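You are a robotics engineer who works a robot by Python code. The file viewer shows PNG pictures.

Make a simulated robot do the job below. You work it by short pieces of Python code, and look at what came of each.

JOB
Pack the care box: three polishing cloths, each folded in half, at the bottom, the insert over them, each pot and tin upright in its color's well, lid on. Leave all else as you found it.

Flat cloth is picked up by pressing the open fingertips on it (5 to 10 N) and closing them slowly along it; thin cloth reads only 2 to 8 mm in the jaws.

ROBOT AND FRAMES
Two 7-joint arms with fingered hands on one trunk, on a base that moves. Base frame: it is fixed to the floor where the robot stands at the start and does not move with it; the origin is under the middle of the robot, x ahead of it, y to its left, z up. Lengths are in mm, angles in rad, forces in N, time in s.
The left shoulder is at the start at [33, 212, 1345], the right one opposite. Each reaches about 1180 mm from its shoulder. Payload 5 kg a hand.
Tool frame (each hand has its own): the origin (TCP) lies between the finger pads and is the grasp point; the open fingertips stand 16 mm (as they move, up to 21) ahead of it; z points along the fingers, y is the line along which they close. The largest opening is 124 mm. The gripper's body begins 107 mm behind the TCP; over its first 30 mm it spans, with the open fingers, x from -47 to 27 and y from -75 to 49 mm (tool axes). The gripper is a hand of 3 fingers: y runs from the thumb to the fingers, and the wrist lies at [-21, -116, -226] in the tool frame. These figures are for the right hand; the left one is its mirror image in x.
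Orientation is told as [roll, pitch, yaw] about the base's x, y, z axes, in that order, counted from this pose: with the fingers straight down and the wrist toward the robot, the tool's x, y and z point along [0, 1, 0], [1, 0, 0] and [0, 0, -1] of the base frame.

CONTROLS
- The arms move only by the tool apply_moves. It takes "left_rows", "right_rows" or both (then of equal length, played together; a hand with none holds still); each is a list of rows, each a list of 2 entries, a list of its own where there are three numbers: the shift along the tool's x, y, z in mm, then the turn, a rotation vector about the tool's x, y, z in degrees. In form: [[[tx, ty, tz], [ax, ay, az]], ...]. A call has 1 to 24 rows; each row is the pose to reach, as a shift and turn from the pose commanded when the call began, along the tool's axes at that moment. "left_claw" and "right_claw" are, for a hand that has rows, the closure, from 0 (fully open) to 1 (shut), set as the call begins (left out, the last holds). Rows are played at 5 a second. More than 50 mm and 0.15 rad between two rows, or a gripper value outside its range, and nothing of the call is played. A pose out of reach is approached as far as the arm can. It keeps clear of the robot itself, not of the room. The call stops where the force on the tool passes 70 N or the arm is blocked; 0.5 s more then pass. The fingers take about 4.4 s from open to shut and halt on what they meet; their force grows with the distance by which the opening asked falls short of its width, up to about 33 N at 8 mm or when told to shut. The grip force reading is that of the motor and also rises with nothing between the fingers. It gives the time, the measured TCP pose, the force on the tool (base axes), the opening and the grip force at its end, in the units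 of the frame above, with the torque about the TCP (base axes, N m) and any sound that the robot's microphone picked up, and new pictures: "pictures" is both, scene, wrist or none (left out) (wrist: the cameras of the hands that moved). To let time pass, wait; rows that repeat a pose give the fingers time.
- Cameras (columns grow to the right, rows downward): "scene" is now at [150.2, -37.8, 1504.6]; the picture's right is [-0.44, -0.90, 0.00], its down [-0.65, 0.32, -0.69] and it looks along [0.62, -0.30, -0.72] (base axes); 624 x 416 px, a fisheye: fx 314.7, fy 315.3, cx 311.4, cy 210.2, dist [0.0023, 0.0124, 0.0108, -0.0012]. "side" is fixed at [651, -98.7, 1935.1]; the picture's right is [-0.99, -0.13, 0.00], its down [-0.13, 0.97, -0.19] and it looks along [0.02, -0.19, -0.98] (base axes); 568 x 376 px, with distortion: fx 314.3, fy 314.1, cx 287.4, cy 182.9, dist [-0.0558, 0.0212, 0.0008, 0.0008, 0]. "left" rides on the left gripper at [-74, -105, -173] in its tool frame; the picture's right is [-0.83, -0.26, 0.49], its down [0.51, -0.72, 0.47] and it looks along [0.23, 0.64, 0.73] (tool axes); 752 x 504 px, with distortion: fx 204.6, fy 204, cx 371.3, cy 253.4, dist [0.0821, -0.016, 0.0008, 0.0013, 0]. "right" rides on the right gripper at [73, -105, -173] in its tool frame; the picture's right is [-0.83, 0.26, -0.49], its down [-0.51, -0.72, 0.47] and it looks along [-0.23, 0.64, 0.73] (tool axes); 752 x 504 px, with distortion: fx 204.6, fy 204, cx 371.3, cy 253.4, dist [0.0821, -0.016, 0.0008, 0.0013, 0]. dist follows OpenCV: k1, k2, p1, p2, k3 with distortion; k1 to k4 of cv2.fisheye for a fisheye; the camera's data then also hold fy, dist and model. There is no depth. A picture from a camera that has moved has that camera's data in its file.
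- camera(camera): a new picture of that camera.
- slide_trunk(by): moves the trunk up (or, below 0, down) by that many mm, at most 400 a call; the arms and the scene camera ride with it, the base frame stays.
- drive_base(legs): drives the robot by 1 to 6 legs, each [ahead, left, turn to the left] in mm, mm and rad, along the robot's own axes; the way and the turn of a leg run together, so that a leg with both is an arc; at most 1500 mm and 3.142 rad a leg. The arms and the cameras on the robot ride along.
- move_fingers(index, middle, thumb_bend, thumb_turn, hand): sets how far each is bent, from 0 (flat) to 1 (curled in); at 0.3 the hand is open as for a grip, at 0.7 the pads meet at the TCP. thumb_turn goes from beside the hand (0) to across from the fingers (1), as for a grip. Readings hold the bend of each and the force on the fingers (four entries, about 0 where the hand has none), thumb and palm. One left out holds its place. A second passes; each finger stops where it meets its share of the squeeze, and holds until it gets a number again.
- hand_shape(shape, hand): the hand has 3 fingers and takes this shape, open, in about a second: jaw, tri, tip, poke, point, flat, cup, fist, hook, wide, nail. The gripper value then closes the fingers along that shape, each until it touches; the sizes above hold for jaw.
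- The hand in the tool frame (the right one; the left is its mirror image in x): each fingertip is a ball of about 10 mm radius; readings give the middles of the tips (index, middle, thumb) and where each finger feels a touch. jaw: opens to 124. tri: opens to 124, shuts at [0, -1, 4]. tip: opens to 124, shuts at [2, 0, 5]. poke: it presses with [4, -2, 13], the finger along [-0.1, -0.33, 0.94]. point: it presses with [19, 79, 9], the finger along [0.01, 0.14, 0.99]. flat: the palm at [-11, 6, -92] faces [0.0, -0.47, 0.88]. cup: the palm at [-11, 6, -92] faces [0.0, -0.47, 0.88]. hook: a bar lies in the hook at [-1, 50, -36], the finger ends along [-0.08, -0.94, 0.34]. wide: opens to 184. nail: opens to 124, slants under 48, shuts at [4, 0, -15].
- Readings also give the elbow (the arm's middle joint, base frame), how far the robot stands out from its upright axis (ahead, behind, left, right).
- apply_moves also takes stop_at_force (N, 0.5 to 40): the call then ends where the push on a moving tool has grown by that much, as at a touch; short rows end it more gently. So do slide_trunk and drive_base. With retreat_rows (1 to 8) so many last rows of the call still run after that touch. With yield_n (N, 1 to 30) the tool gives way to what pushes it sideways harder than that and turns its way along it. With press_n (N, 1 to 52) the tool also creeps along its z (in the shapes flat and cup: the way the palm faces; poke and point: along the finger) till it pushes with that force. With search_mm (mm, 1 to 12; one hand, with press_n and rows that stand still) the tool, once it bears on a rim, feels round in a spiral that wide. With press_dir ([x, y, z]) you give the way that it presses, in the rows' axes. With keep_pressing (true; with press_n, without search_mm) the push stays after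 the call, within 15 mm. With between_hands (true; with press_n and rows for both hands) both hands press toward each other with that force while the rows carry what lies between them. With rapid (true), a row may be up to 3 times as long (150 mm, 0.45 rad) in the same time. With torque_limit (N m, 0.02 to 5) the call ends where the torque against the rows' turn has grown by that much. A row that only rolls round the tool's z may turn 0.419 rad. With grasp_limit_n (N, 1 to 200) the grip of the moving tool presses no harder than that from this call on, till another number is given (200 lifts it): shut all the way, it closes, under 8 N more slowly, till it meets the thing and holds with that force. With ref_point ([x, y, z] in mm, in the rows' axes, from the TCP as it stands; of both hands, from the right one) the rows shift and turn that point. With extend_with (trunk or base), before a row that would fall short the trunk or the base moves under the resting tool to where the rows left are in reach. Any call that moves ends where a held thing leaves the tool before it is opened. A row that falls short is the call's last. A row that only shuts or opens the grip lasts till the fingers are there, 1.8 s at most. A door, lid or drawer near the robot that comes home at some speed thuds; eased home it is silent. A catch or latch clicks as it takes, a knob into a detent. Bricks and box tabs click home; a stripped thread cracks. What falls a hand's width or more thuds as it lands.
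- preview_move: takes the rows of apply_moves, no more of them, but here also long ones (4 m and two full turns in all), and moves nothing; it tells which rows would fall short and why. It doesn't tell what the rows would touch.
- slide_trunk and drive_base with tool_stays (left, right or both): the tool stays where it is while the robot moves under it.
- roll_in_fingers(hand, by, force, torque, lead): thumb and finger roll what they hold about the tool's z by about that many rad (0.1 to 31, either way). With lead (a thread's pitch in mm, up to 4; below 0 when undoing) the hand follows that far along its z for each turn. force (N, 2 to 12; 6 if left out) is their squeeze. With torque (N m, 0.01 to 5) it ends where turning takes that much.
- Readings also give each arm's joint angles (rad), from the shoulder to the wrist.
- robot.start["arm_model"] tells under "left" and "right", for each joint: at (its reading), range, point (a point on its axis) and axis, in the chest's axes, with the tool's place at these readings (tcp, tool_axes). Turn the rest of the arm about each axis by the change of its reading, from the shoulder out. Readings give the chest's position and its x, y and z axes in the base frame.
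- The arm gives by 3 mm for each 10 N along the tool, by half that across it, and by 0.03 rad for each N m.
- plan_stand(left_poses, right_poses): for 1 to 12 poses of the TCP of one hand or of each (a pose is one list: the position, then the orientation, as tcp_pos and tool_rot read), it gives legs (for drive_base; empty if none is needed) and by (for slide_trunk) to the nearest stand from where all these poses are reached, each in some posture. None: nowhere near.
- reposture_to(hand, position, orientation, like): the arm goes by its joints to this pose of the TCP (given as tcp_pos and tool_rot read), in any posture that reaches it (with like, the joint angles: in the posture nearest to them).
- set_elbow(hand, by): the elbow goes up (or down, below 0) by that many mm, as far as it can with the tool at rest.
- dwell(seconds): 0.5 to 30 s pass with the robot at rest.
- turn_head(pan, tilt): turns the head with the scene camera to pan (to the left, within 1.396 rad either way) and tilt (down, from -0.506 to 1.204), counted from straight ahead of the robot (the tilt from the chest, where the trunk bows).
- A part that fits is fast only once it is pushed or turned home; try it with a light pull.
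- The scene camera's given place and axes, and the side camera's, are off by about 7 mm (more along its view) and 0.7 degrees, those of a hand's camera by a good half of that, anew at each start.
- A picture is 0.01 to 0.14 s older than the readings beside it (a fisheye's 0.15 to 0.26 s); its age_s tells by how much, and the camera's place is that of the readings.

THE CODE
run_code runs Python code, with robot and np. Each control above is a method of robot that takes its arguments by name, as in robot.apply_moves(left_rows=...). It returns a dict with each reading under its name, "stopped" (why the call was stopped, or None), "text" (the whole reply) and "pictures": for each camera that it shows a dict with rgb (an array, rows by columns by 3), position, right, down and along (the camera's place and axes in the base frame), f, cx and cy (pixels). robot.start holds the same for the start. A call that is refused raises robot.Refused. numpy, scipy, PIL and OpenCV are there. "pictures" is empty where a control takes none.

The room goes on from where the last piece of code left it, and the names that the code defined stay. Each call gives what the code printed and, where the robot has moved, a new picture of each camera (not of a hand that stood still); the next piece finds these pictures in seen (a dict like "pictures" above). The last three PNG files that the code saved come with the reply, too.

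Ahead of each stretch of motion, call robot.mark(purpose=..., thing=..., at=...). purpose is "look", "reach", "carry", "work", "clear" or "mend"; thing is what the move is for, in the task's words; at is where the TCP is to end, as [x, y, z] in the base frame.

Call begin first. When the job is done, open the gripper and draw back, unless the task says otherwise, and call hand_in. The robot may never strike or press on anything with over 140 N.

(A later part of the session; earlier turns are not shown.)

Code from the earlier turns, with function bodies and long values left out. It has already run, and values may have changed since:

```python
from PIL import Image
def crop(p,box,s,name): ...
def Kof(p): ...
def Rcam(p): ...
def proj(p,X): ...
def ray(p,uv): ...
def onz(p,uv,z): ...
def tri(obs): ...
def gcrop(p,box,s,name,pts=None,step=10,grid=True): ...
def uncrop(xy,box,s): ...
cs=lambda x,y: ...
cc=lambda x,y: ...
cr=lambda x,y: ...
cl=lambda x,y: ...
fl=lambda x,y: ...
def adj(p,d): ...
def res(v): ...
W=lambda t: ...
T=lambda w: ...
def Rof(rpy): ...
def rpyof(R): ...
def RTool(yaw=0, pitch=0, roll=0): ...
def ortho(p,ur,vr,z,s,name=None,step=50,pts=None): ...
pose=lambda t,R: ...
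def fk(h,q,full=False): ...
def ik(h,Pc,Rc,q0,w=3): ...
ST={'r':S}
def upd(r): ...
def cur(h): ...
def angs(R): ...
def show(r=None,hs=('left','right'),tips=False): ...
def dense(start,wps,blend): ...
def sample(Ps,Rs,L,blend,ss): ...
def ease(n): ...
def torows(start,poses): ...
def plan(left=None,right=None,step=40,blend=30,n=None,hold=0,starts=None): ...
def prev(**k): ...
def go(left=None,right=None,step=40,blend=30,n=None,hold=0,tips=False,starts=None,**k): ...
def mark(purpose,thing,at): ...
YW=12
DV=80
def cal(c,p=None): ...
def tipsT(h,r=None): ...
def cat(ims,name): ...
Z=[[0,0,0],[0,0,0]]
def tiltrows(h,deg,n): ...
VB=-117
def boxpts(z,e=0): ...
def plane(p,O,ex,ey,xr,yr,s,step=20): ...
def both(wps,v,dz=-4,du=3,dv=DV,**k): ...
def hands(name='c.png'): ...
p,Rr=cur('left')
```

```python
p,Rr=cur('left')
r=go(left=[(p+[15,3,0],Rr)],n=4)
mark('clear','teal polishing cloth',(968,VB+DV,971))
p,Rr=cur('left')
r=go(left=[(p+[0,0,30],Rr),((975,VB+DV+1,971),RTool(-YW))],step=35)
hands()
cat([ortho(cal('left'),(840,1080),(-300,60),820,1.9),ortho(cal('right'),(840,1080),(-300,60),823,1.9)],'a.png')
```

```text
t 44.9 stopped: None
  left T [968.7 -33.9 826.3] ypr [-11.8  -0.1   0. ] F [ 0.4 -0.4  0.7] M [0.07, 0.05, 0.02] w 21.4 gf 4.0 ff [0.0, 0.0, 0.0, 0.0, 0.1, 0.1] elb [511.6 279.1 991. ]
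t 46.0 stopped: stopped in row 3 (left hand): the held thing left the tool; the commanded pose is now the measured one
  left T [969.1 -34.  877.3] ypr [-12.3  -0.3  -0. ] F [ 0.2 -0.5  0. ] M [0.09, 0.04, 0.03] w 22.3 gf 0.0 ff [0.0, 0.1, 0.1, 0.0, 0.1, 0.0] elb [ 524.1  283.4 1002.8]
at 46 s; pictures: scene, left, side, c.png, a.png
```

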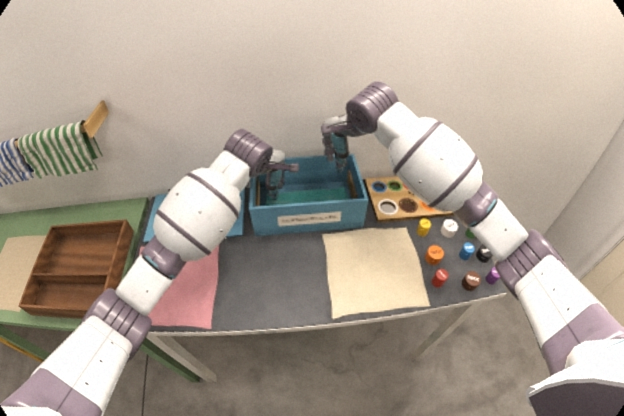

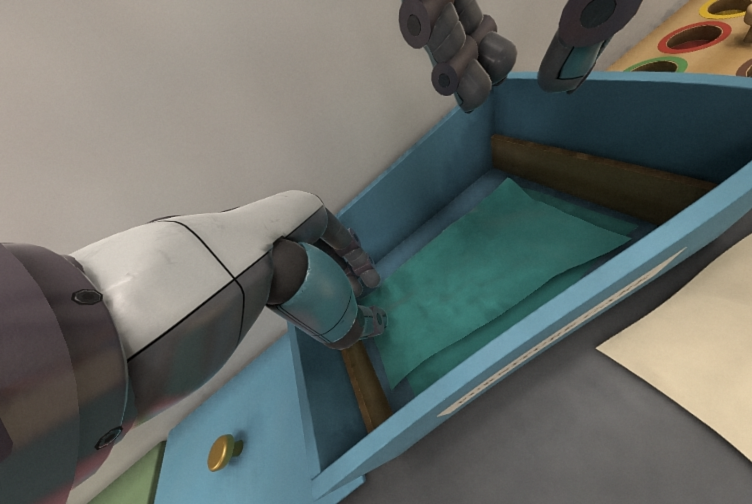

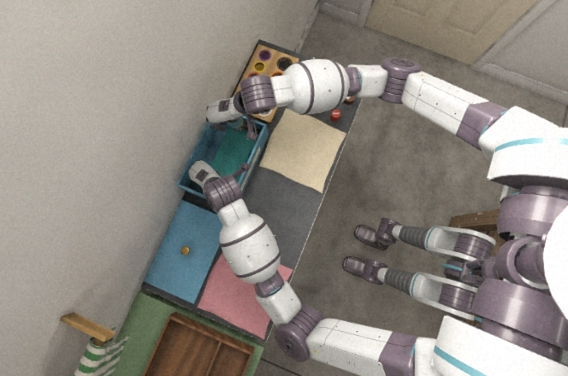

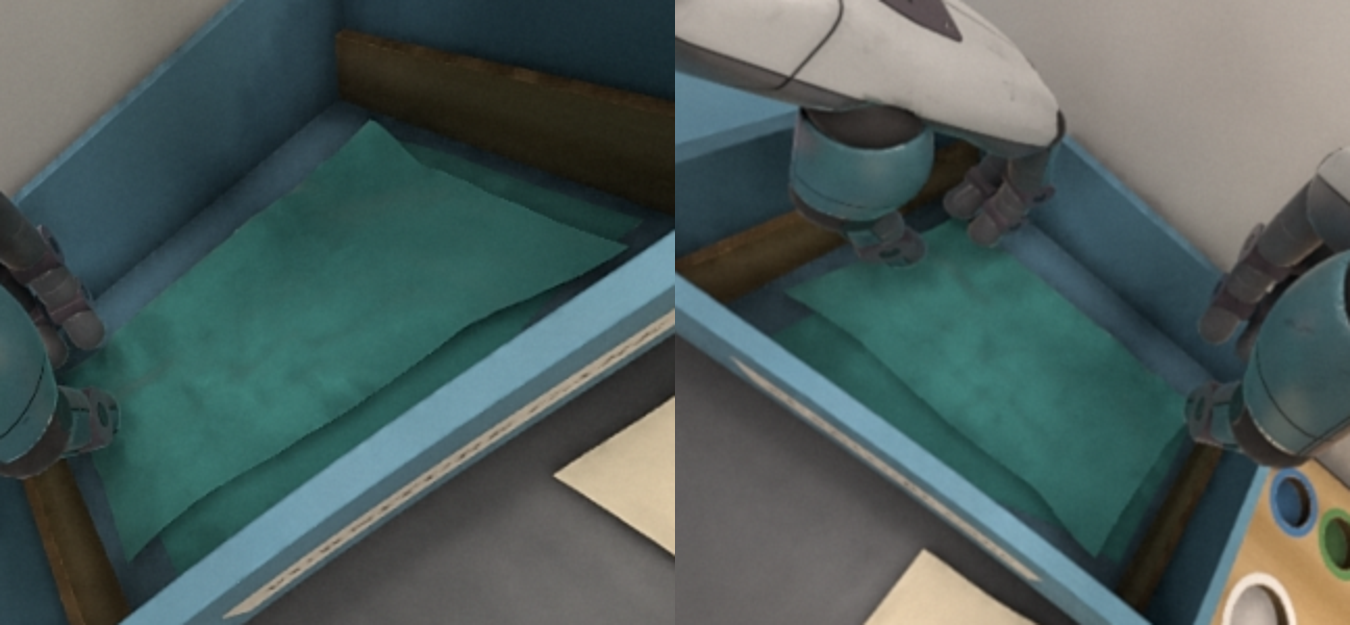

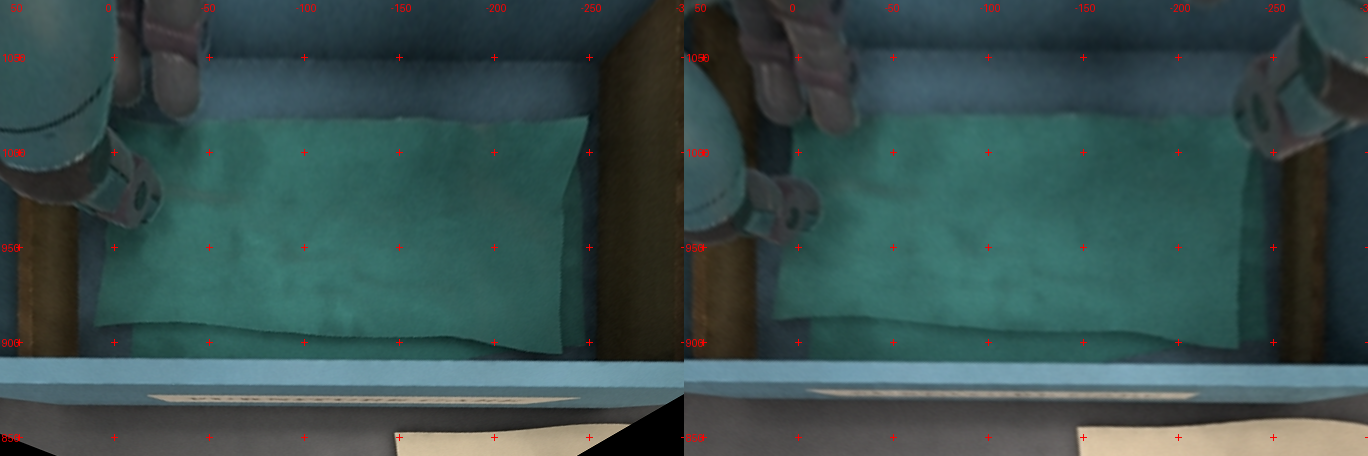

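```python
VC=-268
mark('reach','cream polishing cloth',(724,VC,850))
PL,PR=0.6,-0.2
r=go(left=[((960,-36,975),RTool(-YW)),((800,-140,975),RTool(-YW)),((726,VC+DV,850),RTool(-YW,PL))],
     right=[((958,-197,979),RTool(YW)),((800,-300,979),RTool(YW)),((725,VC-DV,854),RTool(YW,PR))],step=40,blend=45,left_claw=.55,right_claw=.55,tips=True)
def clothview(vc,zl=810,zr=812):
    for c in('left','right'): seen[c]=robot.camera(camera=c)['pictures'][c]
    pts=[(t[0],t[1],10) for h in('left','right') for t in tipsT(h)]
    cat([ortho(cal('left'),(570,890),(vc-170,vc+170),zl,2,pts=pts),ortho(cal('right'),(570,890),(vc-170,vc+170),zr,2,pts=pts)],'a.png')
clothview(VC)
P6=dict(seen);R6=ST['r']
```

```text
t 49.0 stopped: None
  left T [ 725.8 -188.1  849.6] ypr [-12.1   0.7  -0.2] F [ 0.2 -0.   0. ] M [0.0, 0.02, 0.0] w 53.5 gf 0.0 ff [0.0, 0.0, 0.0, 0.1, 0.0, 0.1] elb [441.4 235.1 931. ]
     tips [[-7.8, 37.0, 4.9], [16.4, 37.8, 4.6], [0.3, -38.8, 4.1]] bend [0.52, 0.52, 0.54, 1.0] q [0.721, 0.236, -1.007, 1.965, 0.054, -1.574, 0.86]
  right T [ 724.8 -348.8  853.9] ypr [12.2 -0.3  0.2] F [0.  0.2 0.1] M [-0.04, 0.01, -0.02] w 52.7 gf 0.1 ff [0.0, 0.0, 0.0, 0.0, 0.0, 0.1] elb [ 276.7 -679.6 1104.9]
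     tips [[7.8, 37.3, 4.6], [-15.8, 37.8, 4.4], [0.2, -39.2, 3.9]] bend [0.52, 0.52, 0.54, 1.0] q [0.398, 1.068, -0.548, 2.157, 0.571, -1.018, 0.665]
at 49 s; pictures: scene, right, left, side, a.png
```

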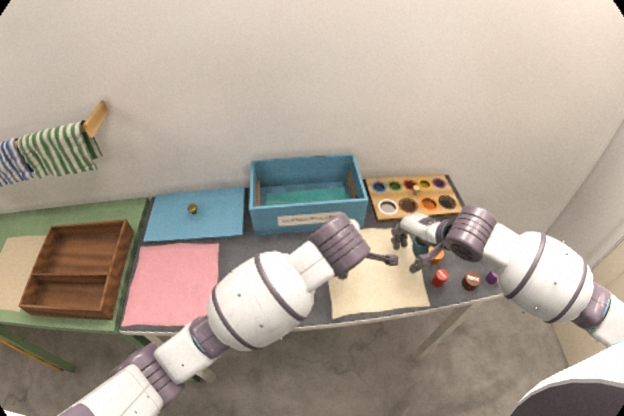

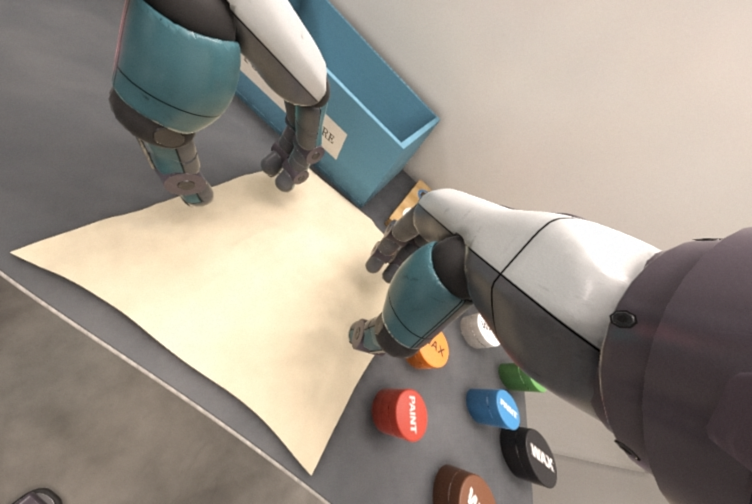

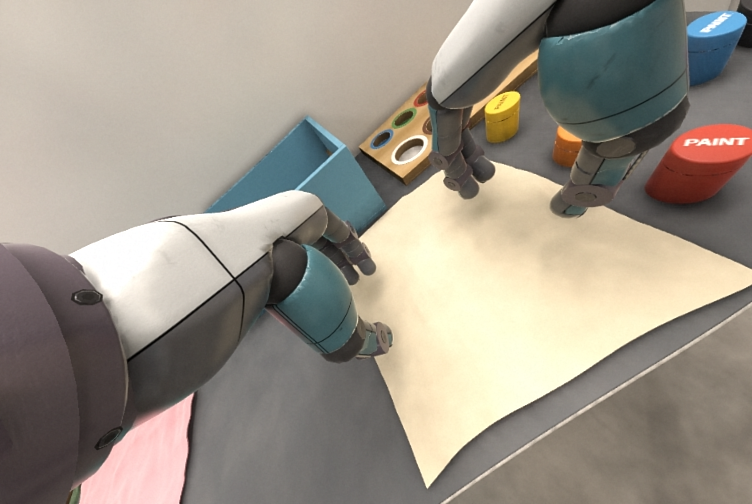

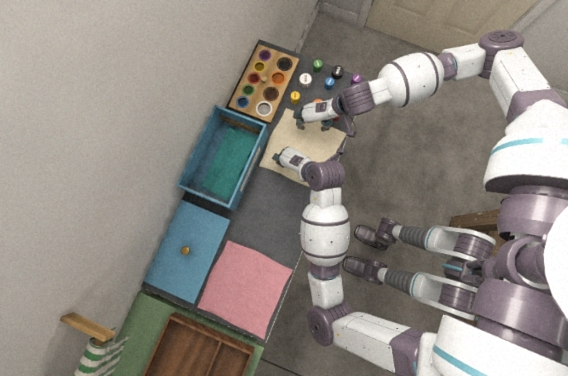

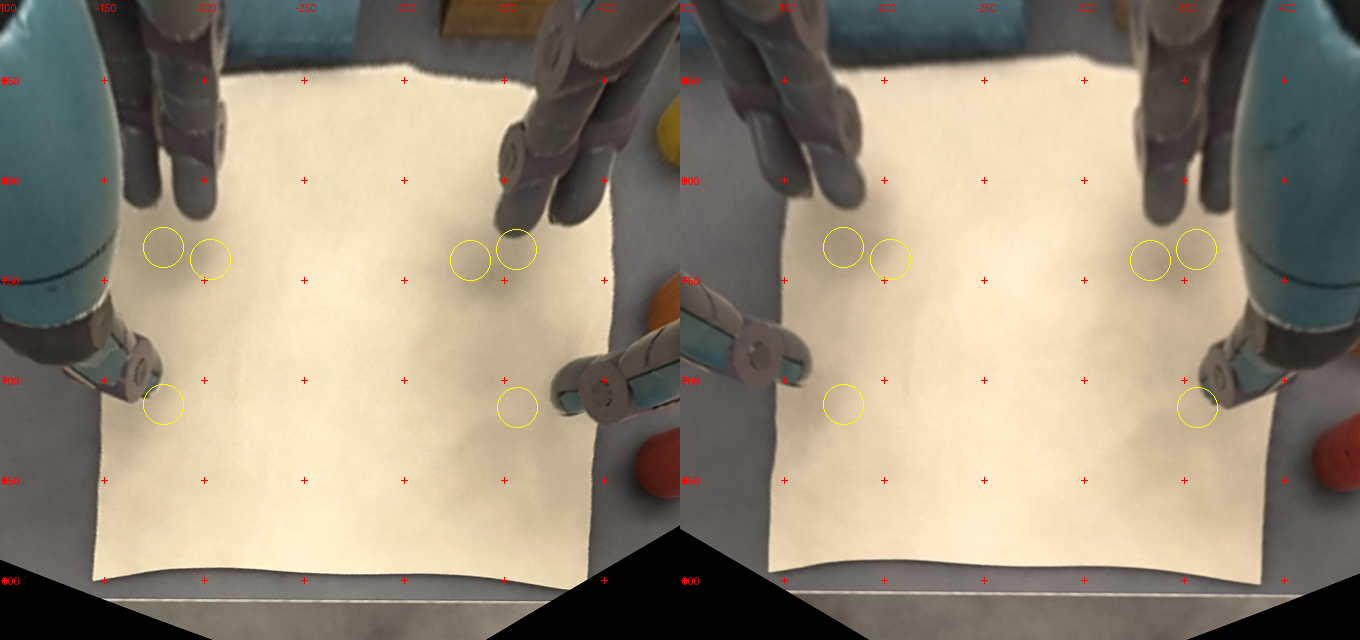

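```python
r=go(left=[((729.5,VC+DV,824),RTool(-YW,PL))],right=[((727.5,VC-DV,828),RTool(YW,PR))],step=12)
M0={h:T(r[h+'_wrist_torque']) for h in('left','right')}
r=upd(robot.apply_moves(left_rows=[Z]*6,right_rows=[Z]*6,press_n=7));show(tips=True)
```

```text
t 50.1 stopped: None
  left T [ 730.3 -188.4  825.1] ypr [-12.1   0.7   0.3] F [ 0.3 -0.3  0.2] M [0.05, 0.03, 0.02] w 53.5 gf 0.0 ff [0.0, 0.0, 0.0, 0.1, 0.1, 0.0] elb [435.2 235.6 928. ]
  right T [ 727.9 -347.4  828.4] ypr [11.7  0.  -0.3] F [-0.1  0.2  0.2] M [-0.04, -0.01, -0.02] w 52.7 gf 0.2 ff [0.1, 0.0, 0.0, 0.0, 0.1, 0.0] elb [ 276.4 -670.4 1089. ]
t 51.7 stopped: None
  left T [ 729.4 -188.7  818.2] ypr [-12.1   0.    0. ] F [0.1 0.3 9.3] M [-0.06, -0.24, 0.04] w 55.0 gf 0.0 ff [0.0, 0.0, 0.0, 0.0, 0.0, 0.0] elb [430.4 237.8 925.9]
     tips [[-7.8, 37.0, 4.9], [16.4, 37.8, 4.6], [-0.1, -39.6, 3.9]] bend [0.52, 0.52, 0.52, 1.0] q [0.695, 0.239, -1.021, 1.915, 0.019, -1.501, 0.866]
  right T [ 727.8 -347.5  821.6] ypr [11.6 -0.5 -0.3] F [ 1.  -1.   7.5] M [-0.01, -0.11, -0.11] w 55.6 gf 0.0 ff [4.7, 0.0, 0.0, 0.1, 0.0, 0.0] elb [ 273.9 -667.8 1086. ]
     tips [[9.3, 37.5, 4.7], [-15.2, 38.2, 4.4], [0.2, -39.2, 3.9]] bend [0.52, 0.52, 0.52, 1.0] q [0.377, 1.025, -0.565, 2.107, 0.508, -0.986, 0.665]
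at 52 s; pictures: scene, right, left, side
```

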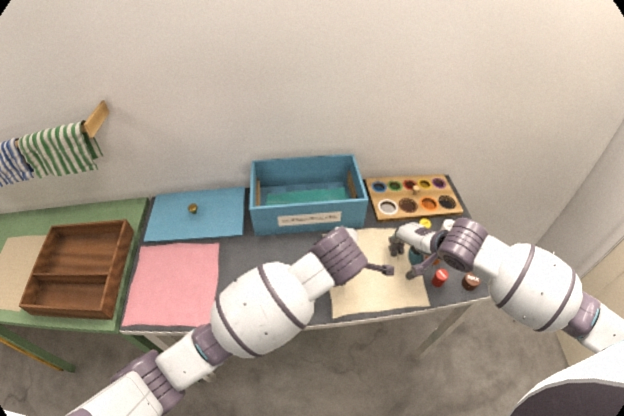

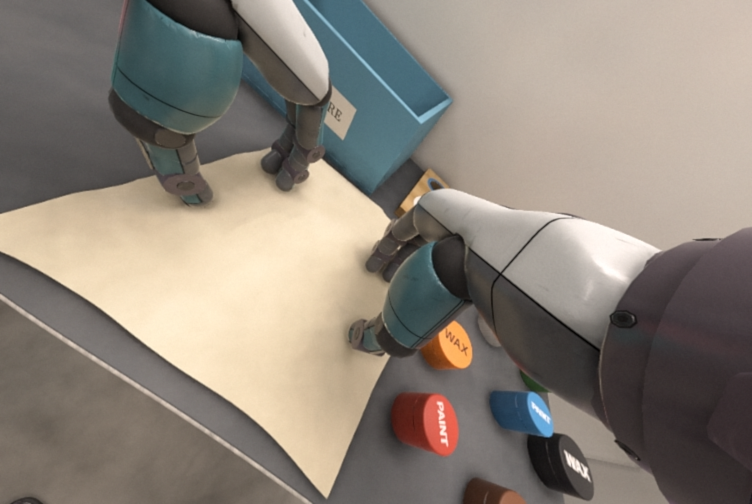

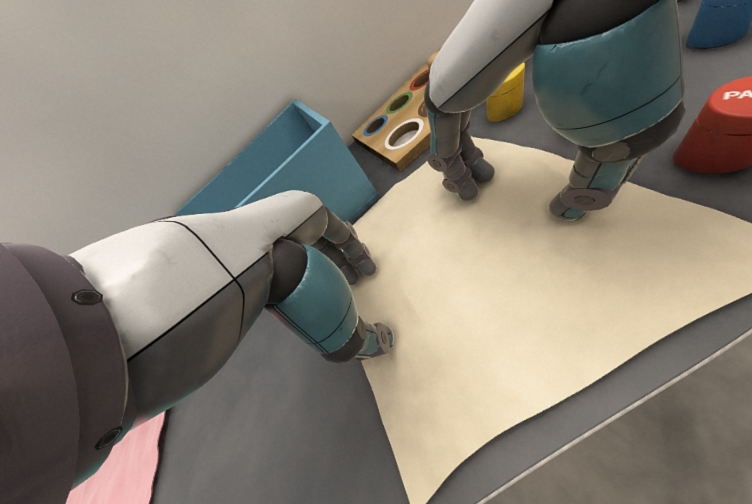

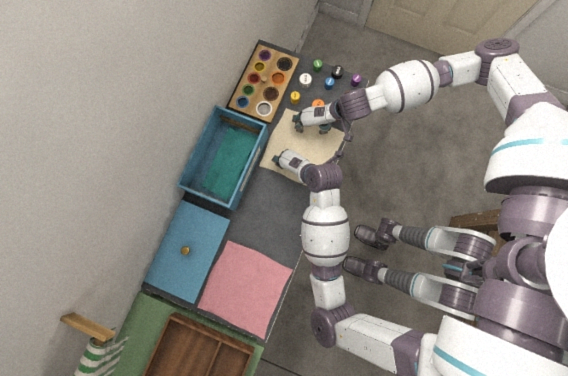

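```python
mark('work','cream polishing cloth',(728,VC,820))
r=upd(robot.apply_moves(left_rows=tiltrows('left',-.3,16),right_rows=[Z]*16,press_n=7,left_claw=1,right_claw=1));show(tips=True)
clothview(VC,808,811)
```

```text
t 55.4 stopped: None
  left T [ 730.2 -187.8  816.7] ypr [-12.1   0.3   0.3] F [ 1.8 -0.4  2.5] M [0.0, 0.03, 0.02] w 1.5 gf 33.1 ff [0.0, 0.0, 0.0, 0.1, 0.0, 0.1] elb [430.4 237.8 925.9]
     tips [[-8.5, 24.3, 2.9], [14.2, -9.1, -0.5], [-2.0, 12.8, -3.4]] bend [0.62, 0.75, 0.7, 1.0] q [0.696, 0.239, -1.021, 1.911, 0.021, -1.506, 0.862]
  right T [ 729.3 -347.2  822.6] ypr [11.7 -0.3 -0.4] F [ 2.1 -1.   6.5] M [-0.1, 0.04, -0.03] w 0.0 gf 33.4 ff [0.1, 0.1, 0.0, 0.1, 0.1, 0.0] elb [ 276.  -668.2 1085.8]
     tips [[10.5, 9.8, 5.8], [-16.1, -4.1, 2.2], [-0.6, -4.7, 2.3]] bend [0.68, 0.73, 0.7, 1.0] q [0.382, 1.025, -0.567, 2.108, 0.513, -0.995, 0.66]
at 56 s; pictures: scene, right, left, side, a.png
```

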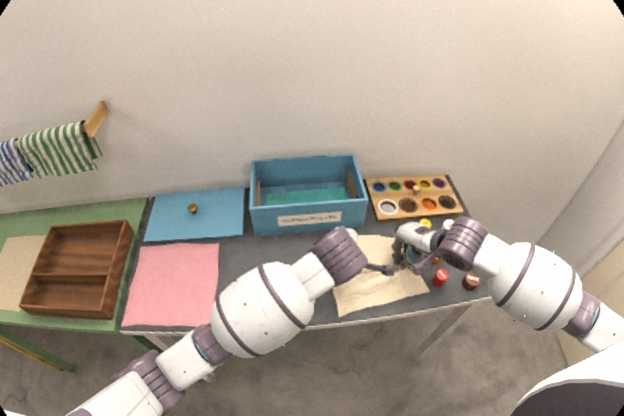

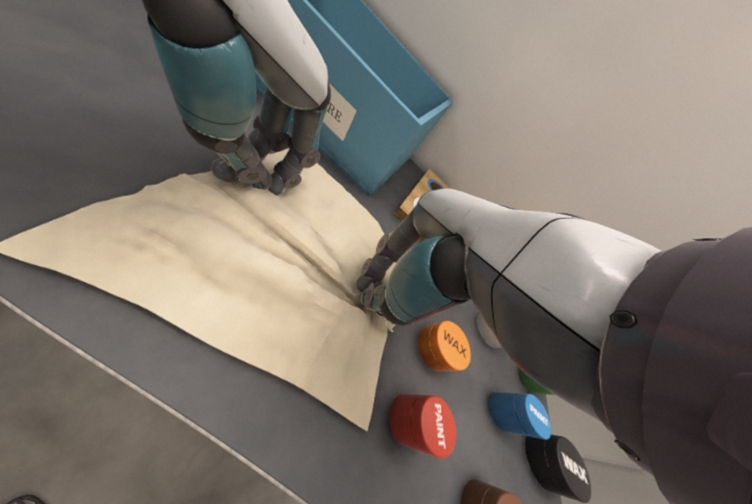

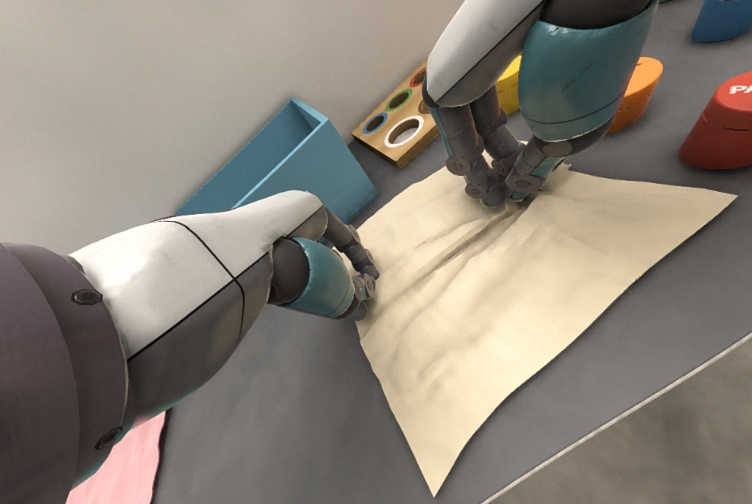

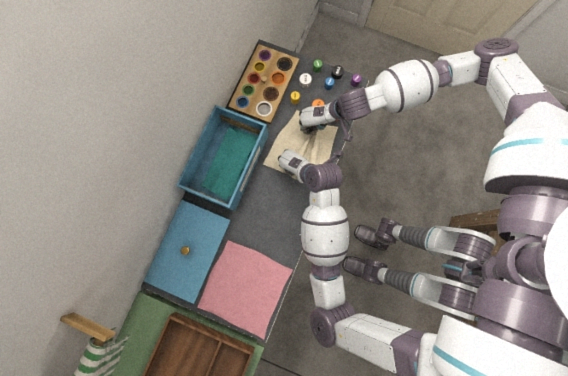

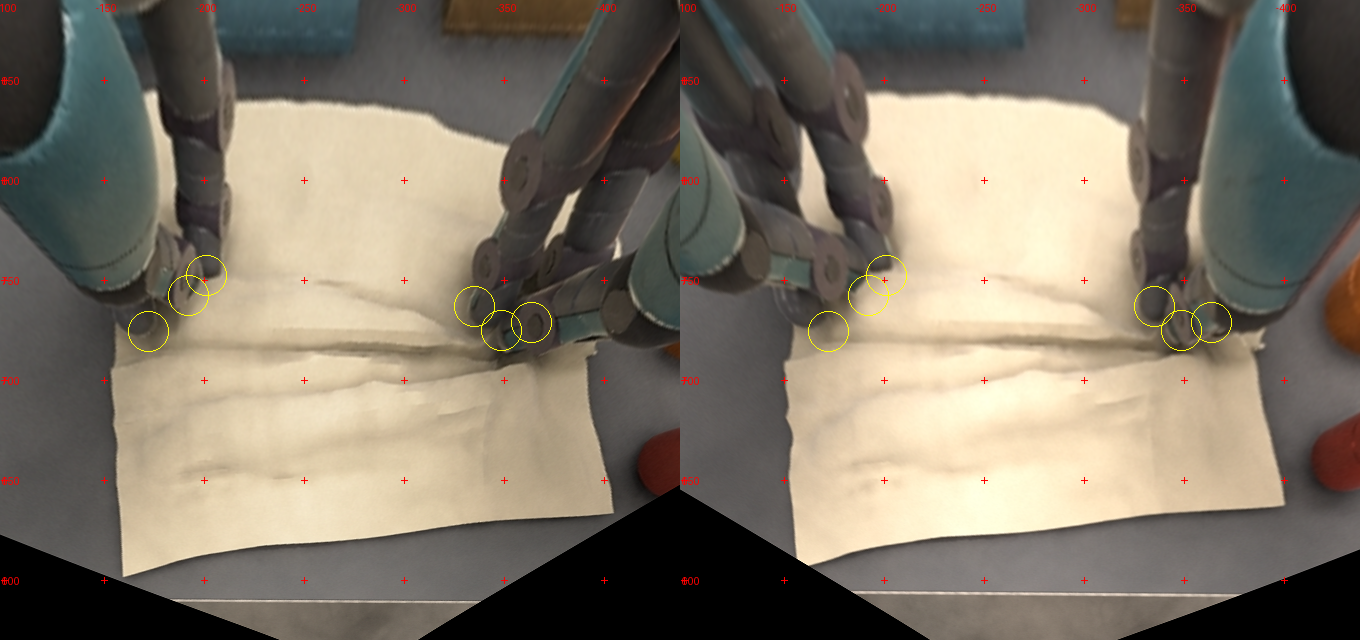

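```python
mark('mend','cream polishing cloth',(727,VC+DV-4,817))
Rl=RTool(-YW,0.15);v=VC+DV-4
pl=torows(cur('left'),[(np.array(p),Rl) for p in [(730,v+4,821),(730,v+4,825),(729,v+3,827),(728,v+2,828),(727,v,828),(727,v,828),(727,v,828),(727,v,827),(727,v,825),(727,v,823)]])
r=upd(robot.apply_moves(left_rows=pl,left_claw=0.56));show(hs=['left'],tips=True)
def bal(hs,F=8,M0=None,it=2):
    for i in range(it):
        r=ST['r'];d={}
        for h in hs:
            f=T(r[h+'_ft_force']);m=T(r[h+'_wrist_torque'])-M0[h]
            e=m[1]+0.015*f[0]
            d[h]=float(np.clip(1.72*e,-.6,.6)) if abs(e)>.06 else 0
        if not any(d.values()): break
        print('tilt',d)
        upd(robot.apply_moves(**{h+'_rows':tiltrows(h,d[h],3) for h in hs},press_n=F));show(hs=hs)
M0={'left':T(r['left_wrist_torque'])}
r=upd(robot.apply_moves(left_rows=[Z]*5,press_n=8));show(hs=['left'],tips=True)
bal(['left'],8,M0)
clothview(VC,808,811)
```

```text
t 58.0 stopped: None
  left T [ 726.  -192.5  821.4] ypr [-11.8   0.1   0.2] F [ 0.3 -0.3 -0.2] M [0.05, 0.03, 0.02] w 51.9 gf 0.1 ff [0.0, 0.0, 0.1, 0.1, 0.0, 0.1] elb [429.6 233.1 924. ]
     tips [[-8.7, 35.9, 4.8], [15.6, 36.5, 5.1], [-0.1, -38.2, 3.6]] bend [0.53, 0.52, 0.53, 1.0] q [0.691, 0.229, -1.021, 1.92, 0.01, -1.52, 0.866]
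t 59.5 stopped: None
  left T [ 725.8 -192.8  818.2] ypr [-11.9   0.    0. ] F [-0.8 -0.4  7.1] M [0.01, -0.13, -0.02] w 54.6 gf 0.0 ff [1.3, 0.0, 0.0, 0.0, 0.0, 0.0] elb [427.5 232.8 922.9]
     tips [[-7.8, 35.9, 5.3], [15.6, 36.5, 5.1], [0.2, -39.0, 2.6]] bend [0.53, 0.53, 0.52, 1.0] q [0.688, 0.23, -1.021, 1.915, 0.007, -1.508, 0.867]
tilt {'left': -0.3053315098945219}
t 60.6 stopped: None
  left T [ 726.1 -192.5  818.5] ypr [-11.7  -0.3   0.1] F [ 0.3 -1.3  8. ] M [0.11, 0.04, 0.03] w 54.0 gf 0.0 ff [0.0, 0.0, 0.1, 0.1, 0.6, 0.1] elb [426.3 233.5 923. ]
at 61 s; pictures: scene, left, side, a.png
```

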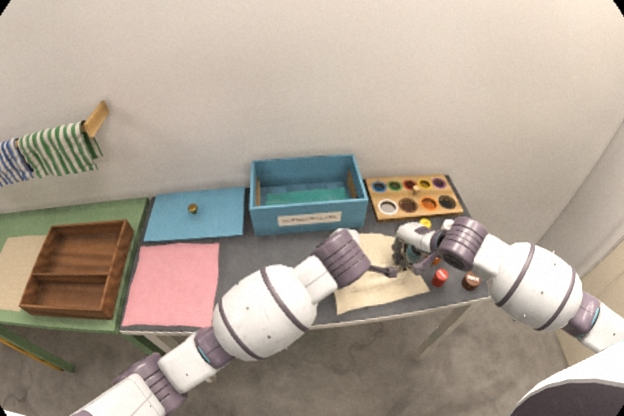

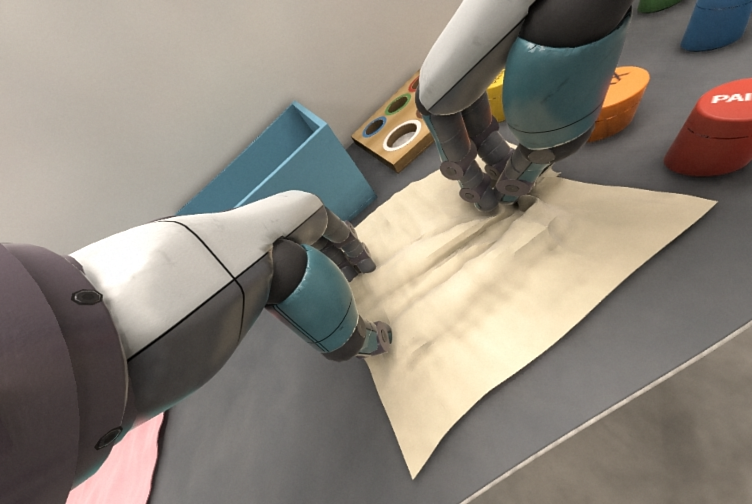

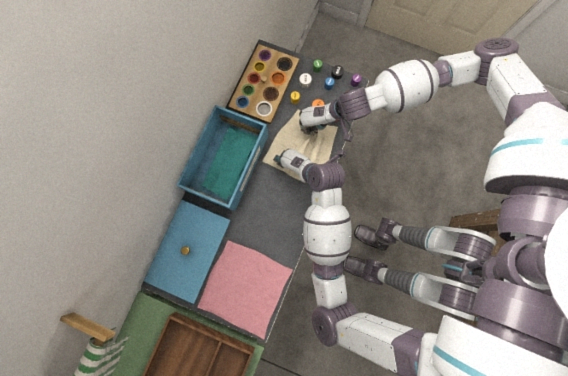

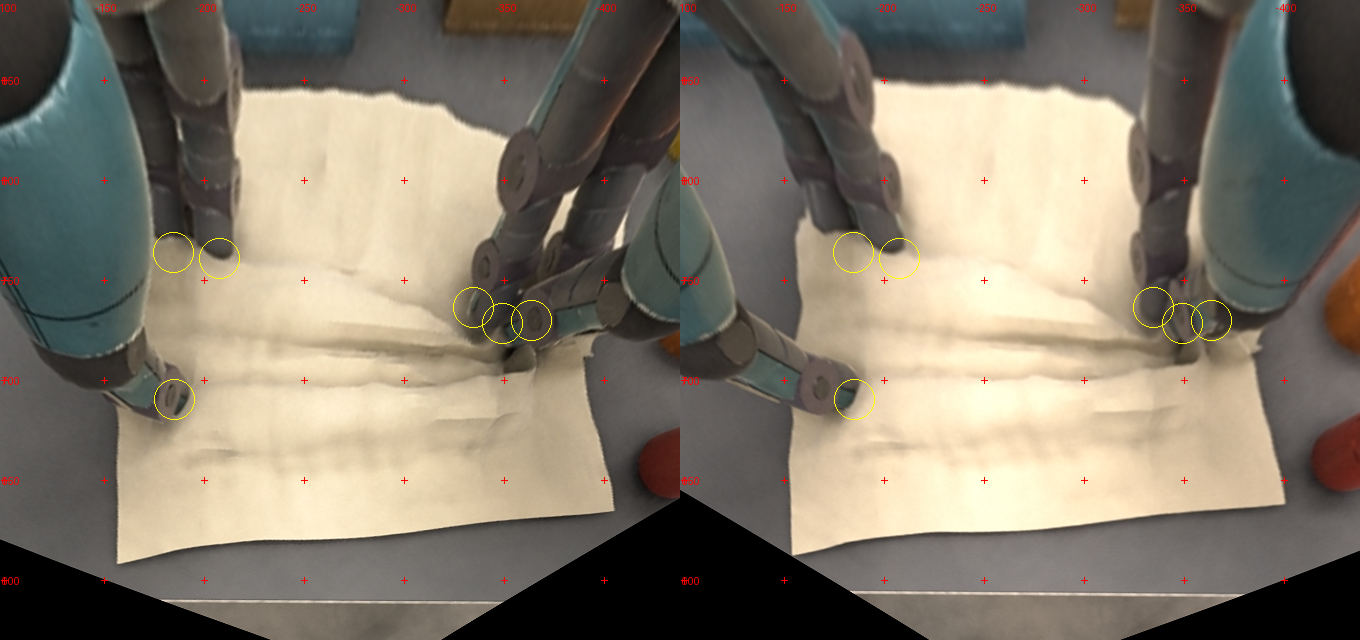

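```python
show(tips=True)
cat([Image.fromarray(seen[c]['rgb']).crop(b).resize((700,700),Image.BICUBIC) for c,b in(('left',(450,130,590,270)),('right',(300,220,440,360)))],'b.png')
```

```text
t 60.6 stopped: None
  left T [ 726.1 -192.5  818.5] ypr [-11.7  -0.3   0.1] F [ 0.3 -1.3  8. ] M [0.11, 0.04, 0.03] w 54.0 gf 0.0 ff [0.0, 0.0, 0.1, 0.1, 0.6, 0.1] elb [426.3 233.5 923. ]
     tips [[-7.8, 36.7, 4.5], [15.0, 35.3, 5.9], [0.0, -36.6, 3.9]] bend [0.52, 0.53, 0.53, 1.0] q [0.686, 0.23, -1.023, 1.916, -0.002, -1.508, 0.869]
  right T [ 728.4 -347.6  822.7] ypr [11.7 -0.3 -0.6] F [ 1.5 -0.5  7.9] M [-0.14, 0.04, 0.01] w 0.0 gf 32.9 ff [0.0, 0.0, 0.0, 0.0, 0.0, 0.1] elb [ 276.  -668.2 1085.8]
     tips [[10.9, 10.0, 6.4], [-15.9, -2.1, 3.3], [-1.5, -0.3, 0.8]] bend [0.68, 0.73, 0.7, 1.0] q [0.384, 1.025, -0.567, 2.108, 0.511, -0.997, 0.658]
at 61 s; pictures: b.png
```

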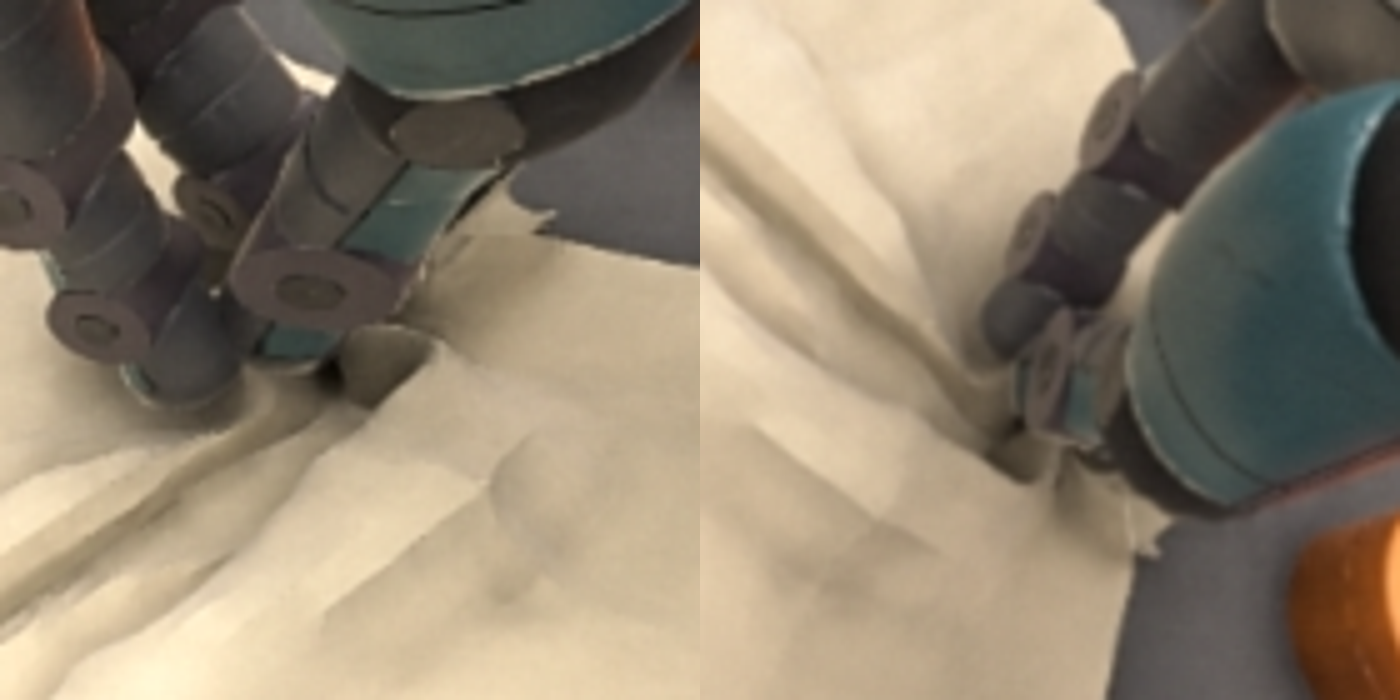

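```python
mark('mend','cream polishing cloth',(728,VC-DV,838))
pl_,Rl=cur('left');pr_,Rr=cur('right')
r=go(left=[(pl_+[0,0,8],Rl),(pl_+[6,0,8],Rl)],right=[(pr_+[0,0,10],Rr),(pr_+[0,0,18],Rr)],n=4,blend=2,tips=True)
clothview(VC,808,811)
cat([Image.fromarray(seen[c]['rgb']).crop(b).resize((700,700),Image.BICUBIC) for c,b in(('left',(440,130,600,290)),('right',(290,210,450,370)))],'b.png')
```

```text
t 62.2 stopped: None
  left T [ 732.5 -191.9  821.9] ypr [-11.8  -0.3   0.1] F [ 0.3 -0.3  0.1] M [0.05, 0.05, 0.02] w 55.2 gf 0.1 ff [0.0, 0.1, 0.1, 0.0, 0.0, 0.0] elb [430.7 232.6 924.1]
     tips [[-7.8, 36.7, 4.5], [16.3, 37.5, 4.6], [0.0, -38.2, 5.0]] bend [0.52, 0.52, 0.52, 1.0] q [0.693, 0.227, -1.014, 1.913, 0.009, -1.51, 0.86]
  right T [ 727.7 -347.4  838. ] ypr [11.7 -0.1 -0.3] F [0.2 0.  0.1] M [0.01, 0.04, -0.01] w 0.0 gf 32.9 ff [0.0, 0.0, 0.0, 0.0, 0.1, 0.0] elb [ 276.9 -672.2 1093. ]
     tips [[10.9, 10.0, 6.4], [-17.3, -3.0, 2.0], [-0.5, 1.4, 0.9]] bend [0.68, 0.73, 0.7, 1.0] q [0.393, 1.04, -0.557, 2.133, 0.538, -1.018, 0.663]
at 62 s; pictures: scene, right, left, side, a.png, b.png
```

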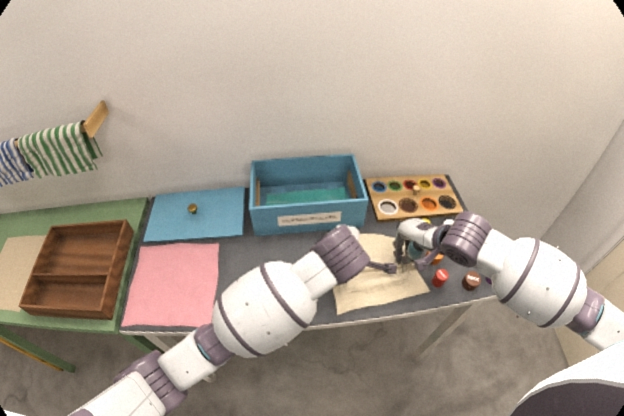

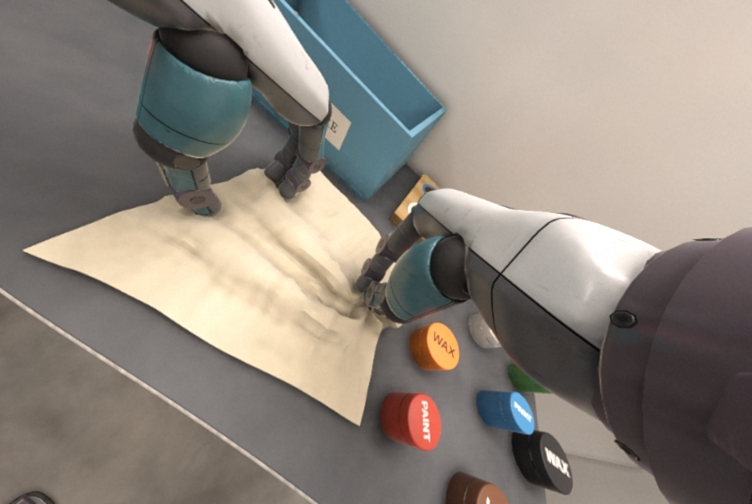

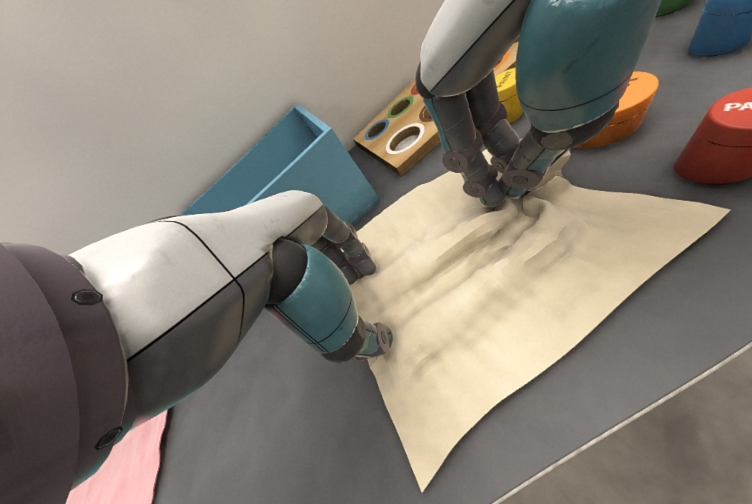

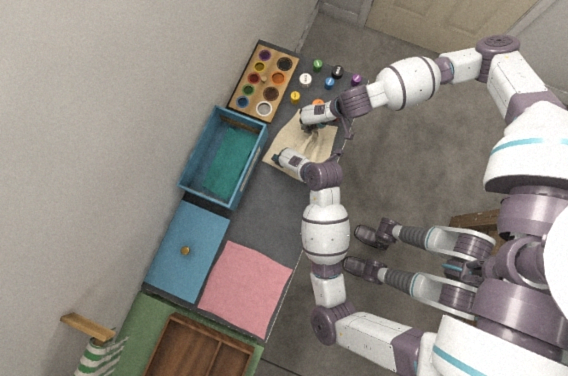

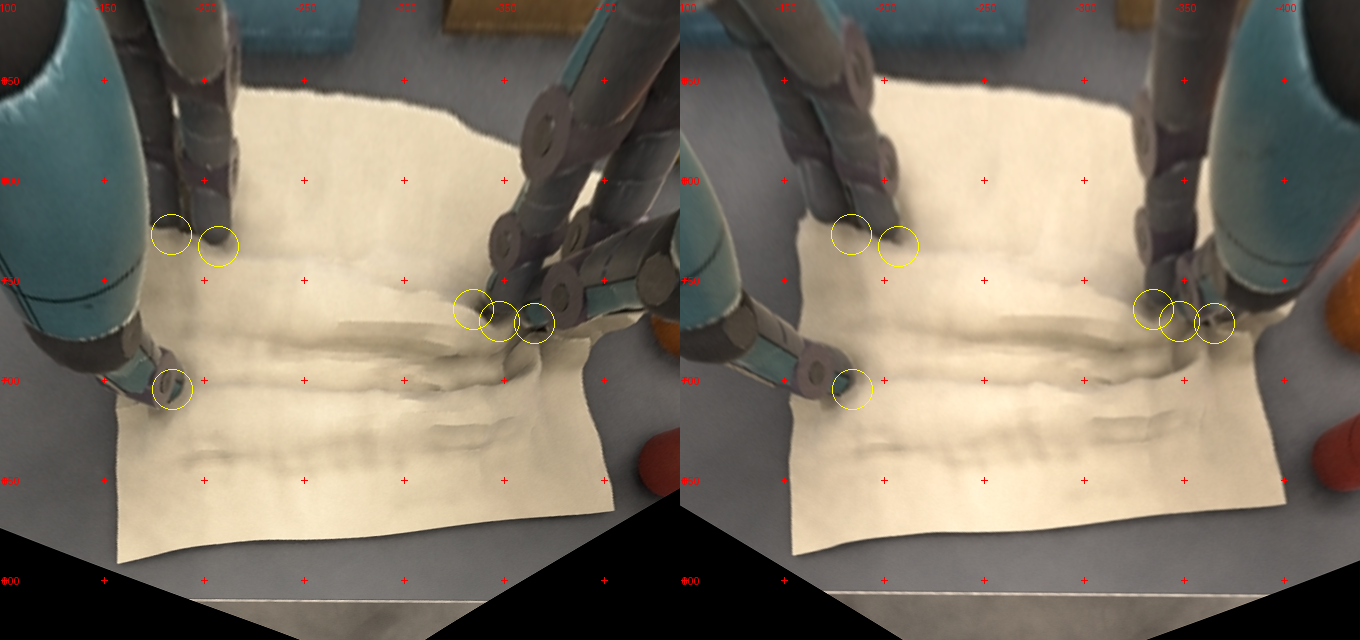

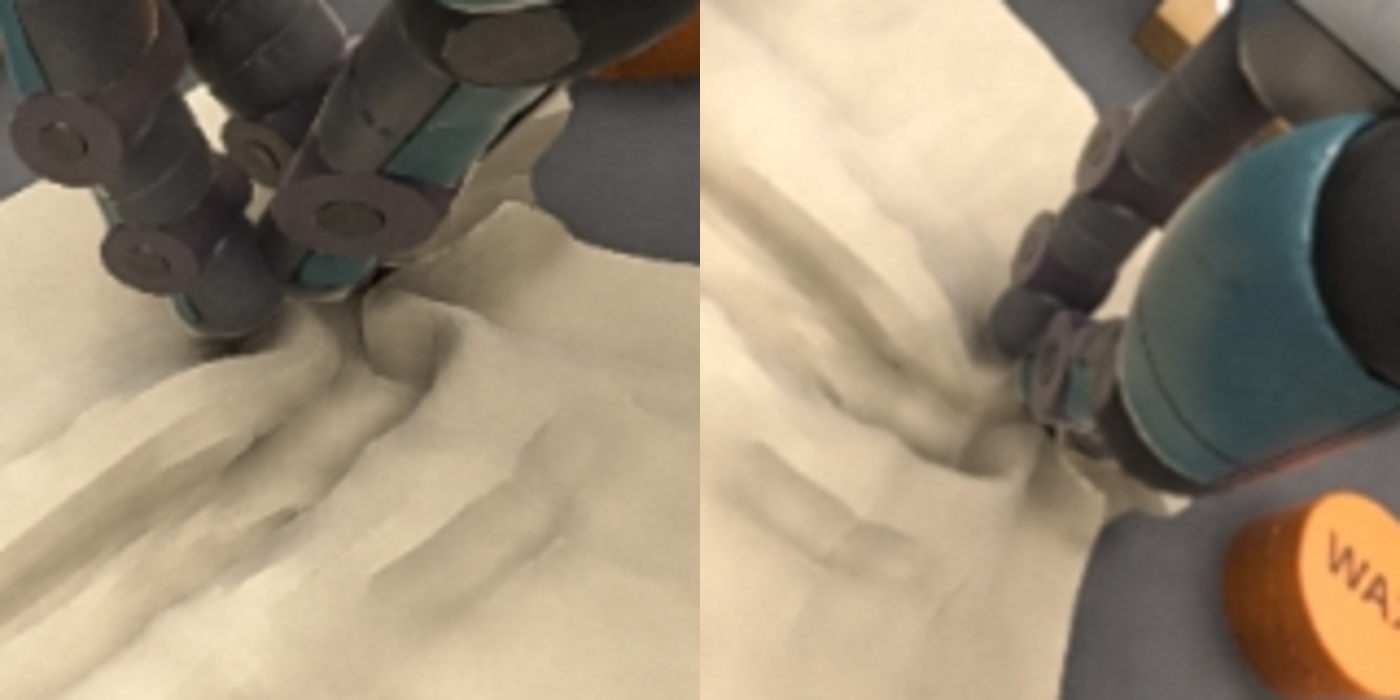

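```python
M0={h:T(ST['r'][h+'_wrist_torque']) for h in('left','right')}
pl_,Rl=cur('left')
r=go(left=[(pl_+[0,0,-2],Rl)],right=[((728,VC-DV+1,824),RTool(YW,-.6))],n=3)
r=upd(robot.apply_moves(left_rows=[Z]*12,right_rows=[Z]*12,press_n=5,right_claw=.53));show(tips=True)
clothview(VC,808,811)
cat([Image.fromarray(seen[c]['rgb']).crop(b).resize((700,700),Image.BICUBIC) for c,b in(('left',(400,110,640,350)),('right',(220,150,460,390)))],'b.png')
```

```text
t 63.2 stopped: None
  left T [ 732.1 -191.8  819.2] ypr [-11.8  -0.3   0.1] F [ 0.  -0.5  0.1] M [0.1, 0.02, 0.05] w 55.2 gf 0.2 ff [0.0, 0.1, 0.0, 0.0, 0.1, 0.0] elb [428.8 231.8 923.9]
  right T [ 728.3 -346.7  824.1] ypr [12.2 -0.7  0. ] F [0.2 0.3 2.3] M [-0.09, 0.05, -0.01] w 0.0 gf 33.4 ff [0.0, 0.1, 0.0, 0.0, 0.1, 0.0] elb [ 273.4 -670.2 1088. ]
t 66.6 stopped: None
  left T [ 732.  -192.   818.1] ypr [-11.7  -0.3   0.1] F [0.4 0.3 6.5] M [0.11, 0.09, 0.08] w 54.6 gf 0.1 ff [0.0, 0.1, 0.1, 0.1, 0.3, 0.0] elb [427.8 231.8 923. ]
     tips [[-7.8, 36.7, 4.5], [15.3, 36.8, 4.8], [0.0, -38.2, 5.0]] bend [0.52, 0.52, 0.53, 1.0] q [0.689, 0.227, -1.014, 1.908, 0.002, -1.503, 0.862]
  right T [ 727.6 -346.5  821.3] ypr [12.2 -0.6  0. ] F [0.3 0.5 4.7] M [-0.04, 0.11, 0.03] w 58.6 gf 0.0 ff [0.0, 0.0, 0.0, 0.0, 0.1, 0.0] elb [ 273.  -669.1 1087. ]
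     tips [[8.8, 39.2, 6.1], [-16.2, 39.7, 4.6], [-0.1, -41.3, 4.7]] bend [0.51, 0.51, 0.51, 1.0] q [0.375, 1.028, -0.564, 2.107, 0.518, -0.976, 0.653]
at 67 s; pictures: scene, right, left, side, a.png, b.png
```

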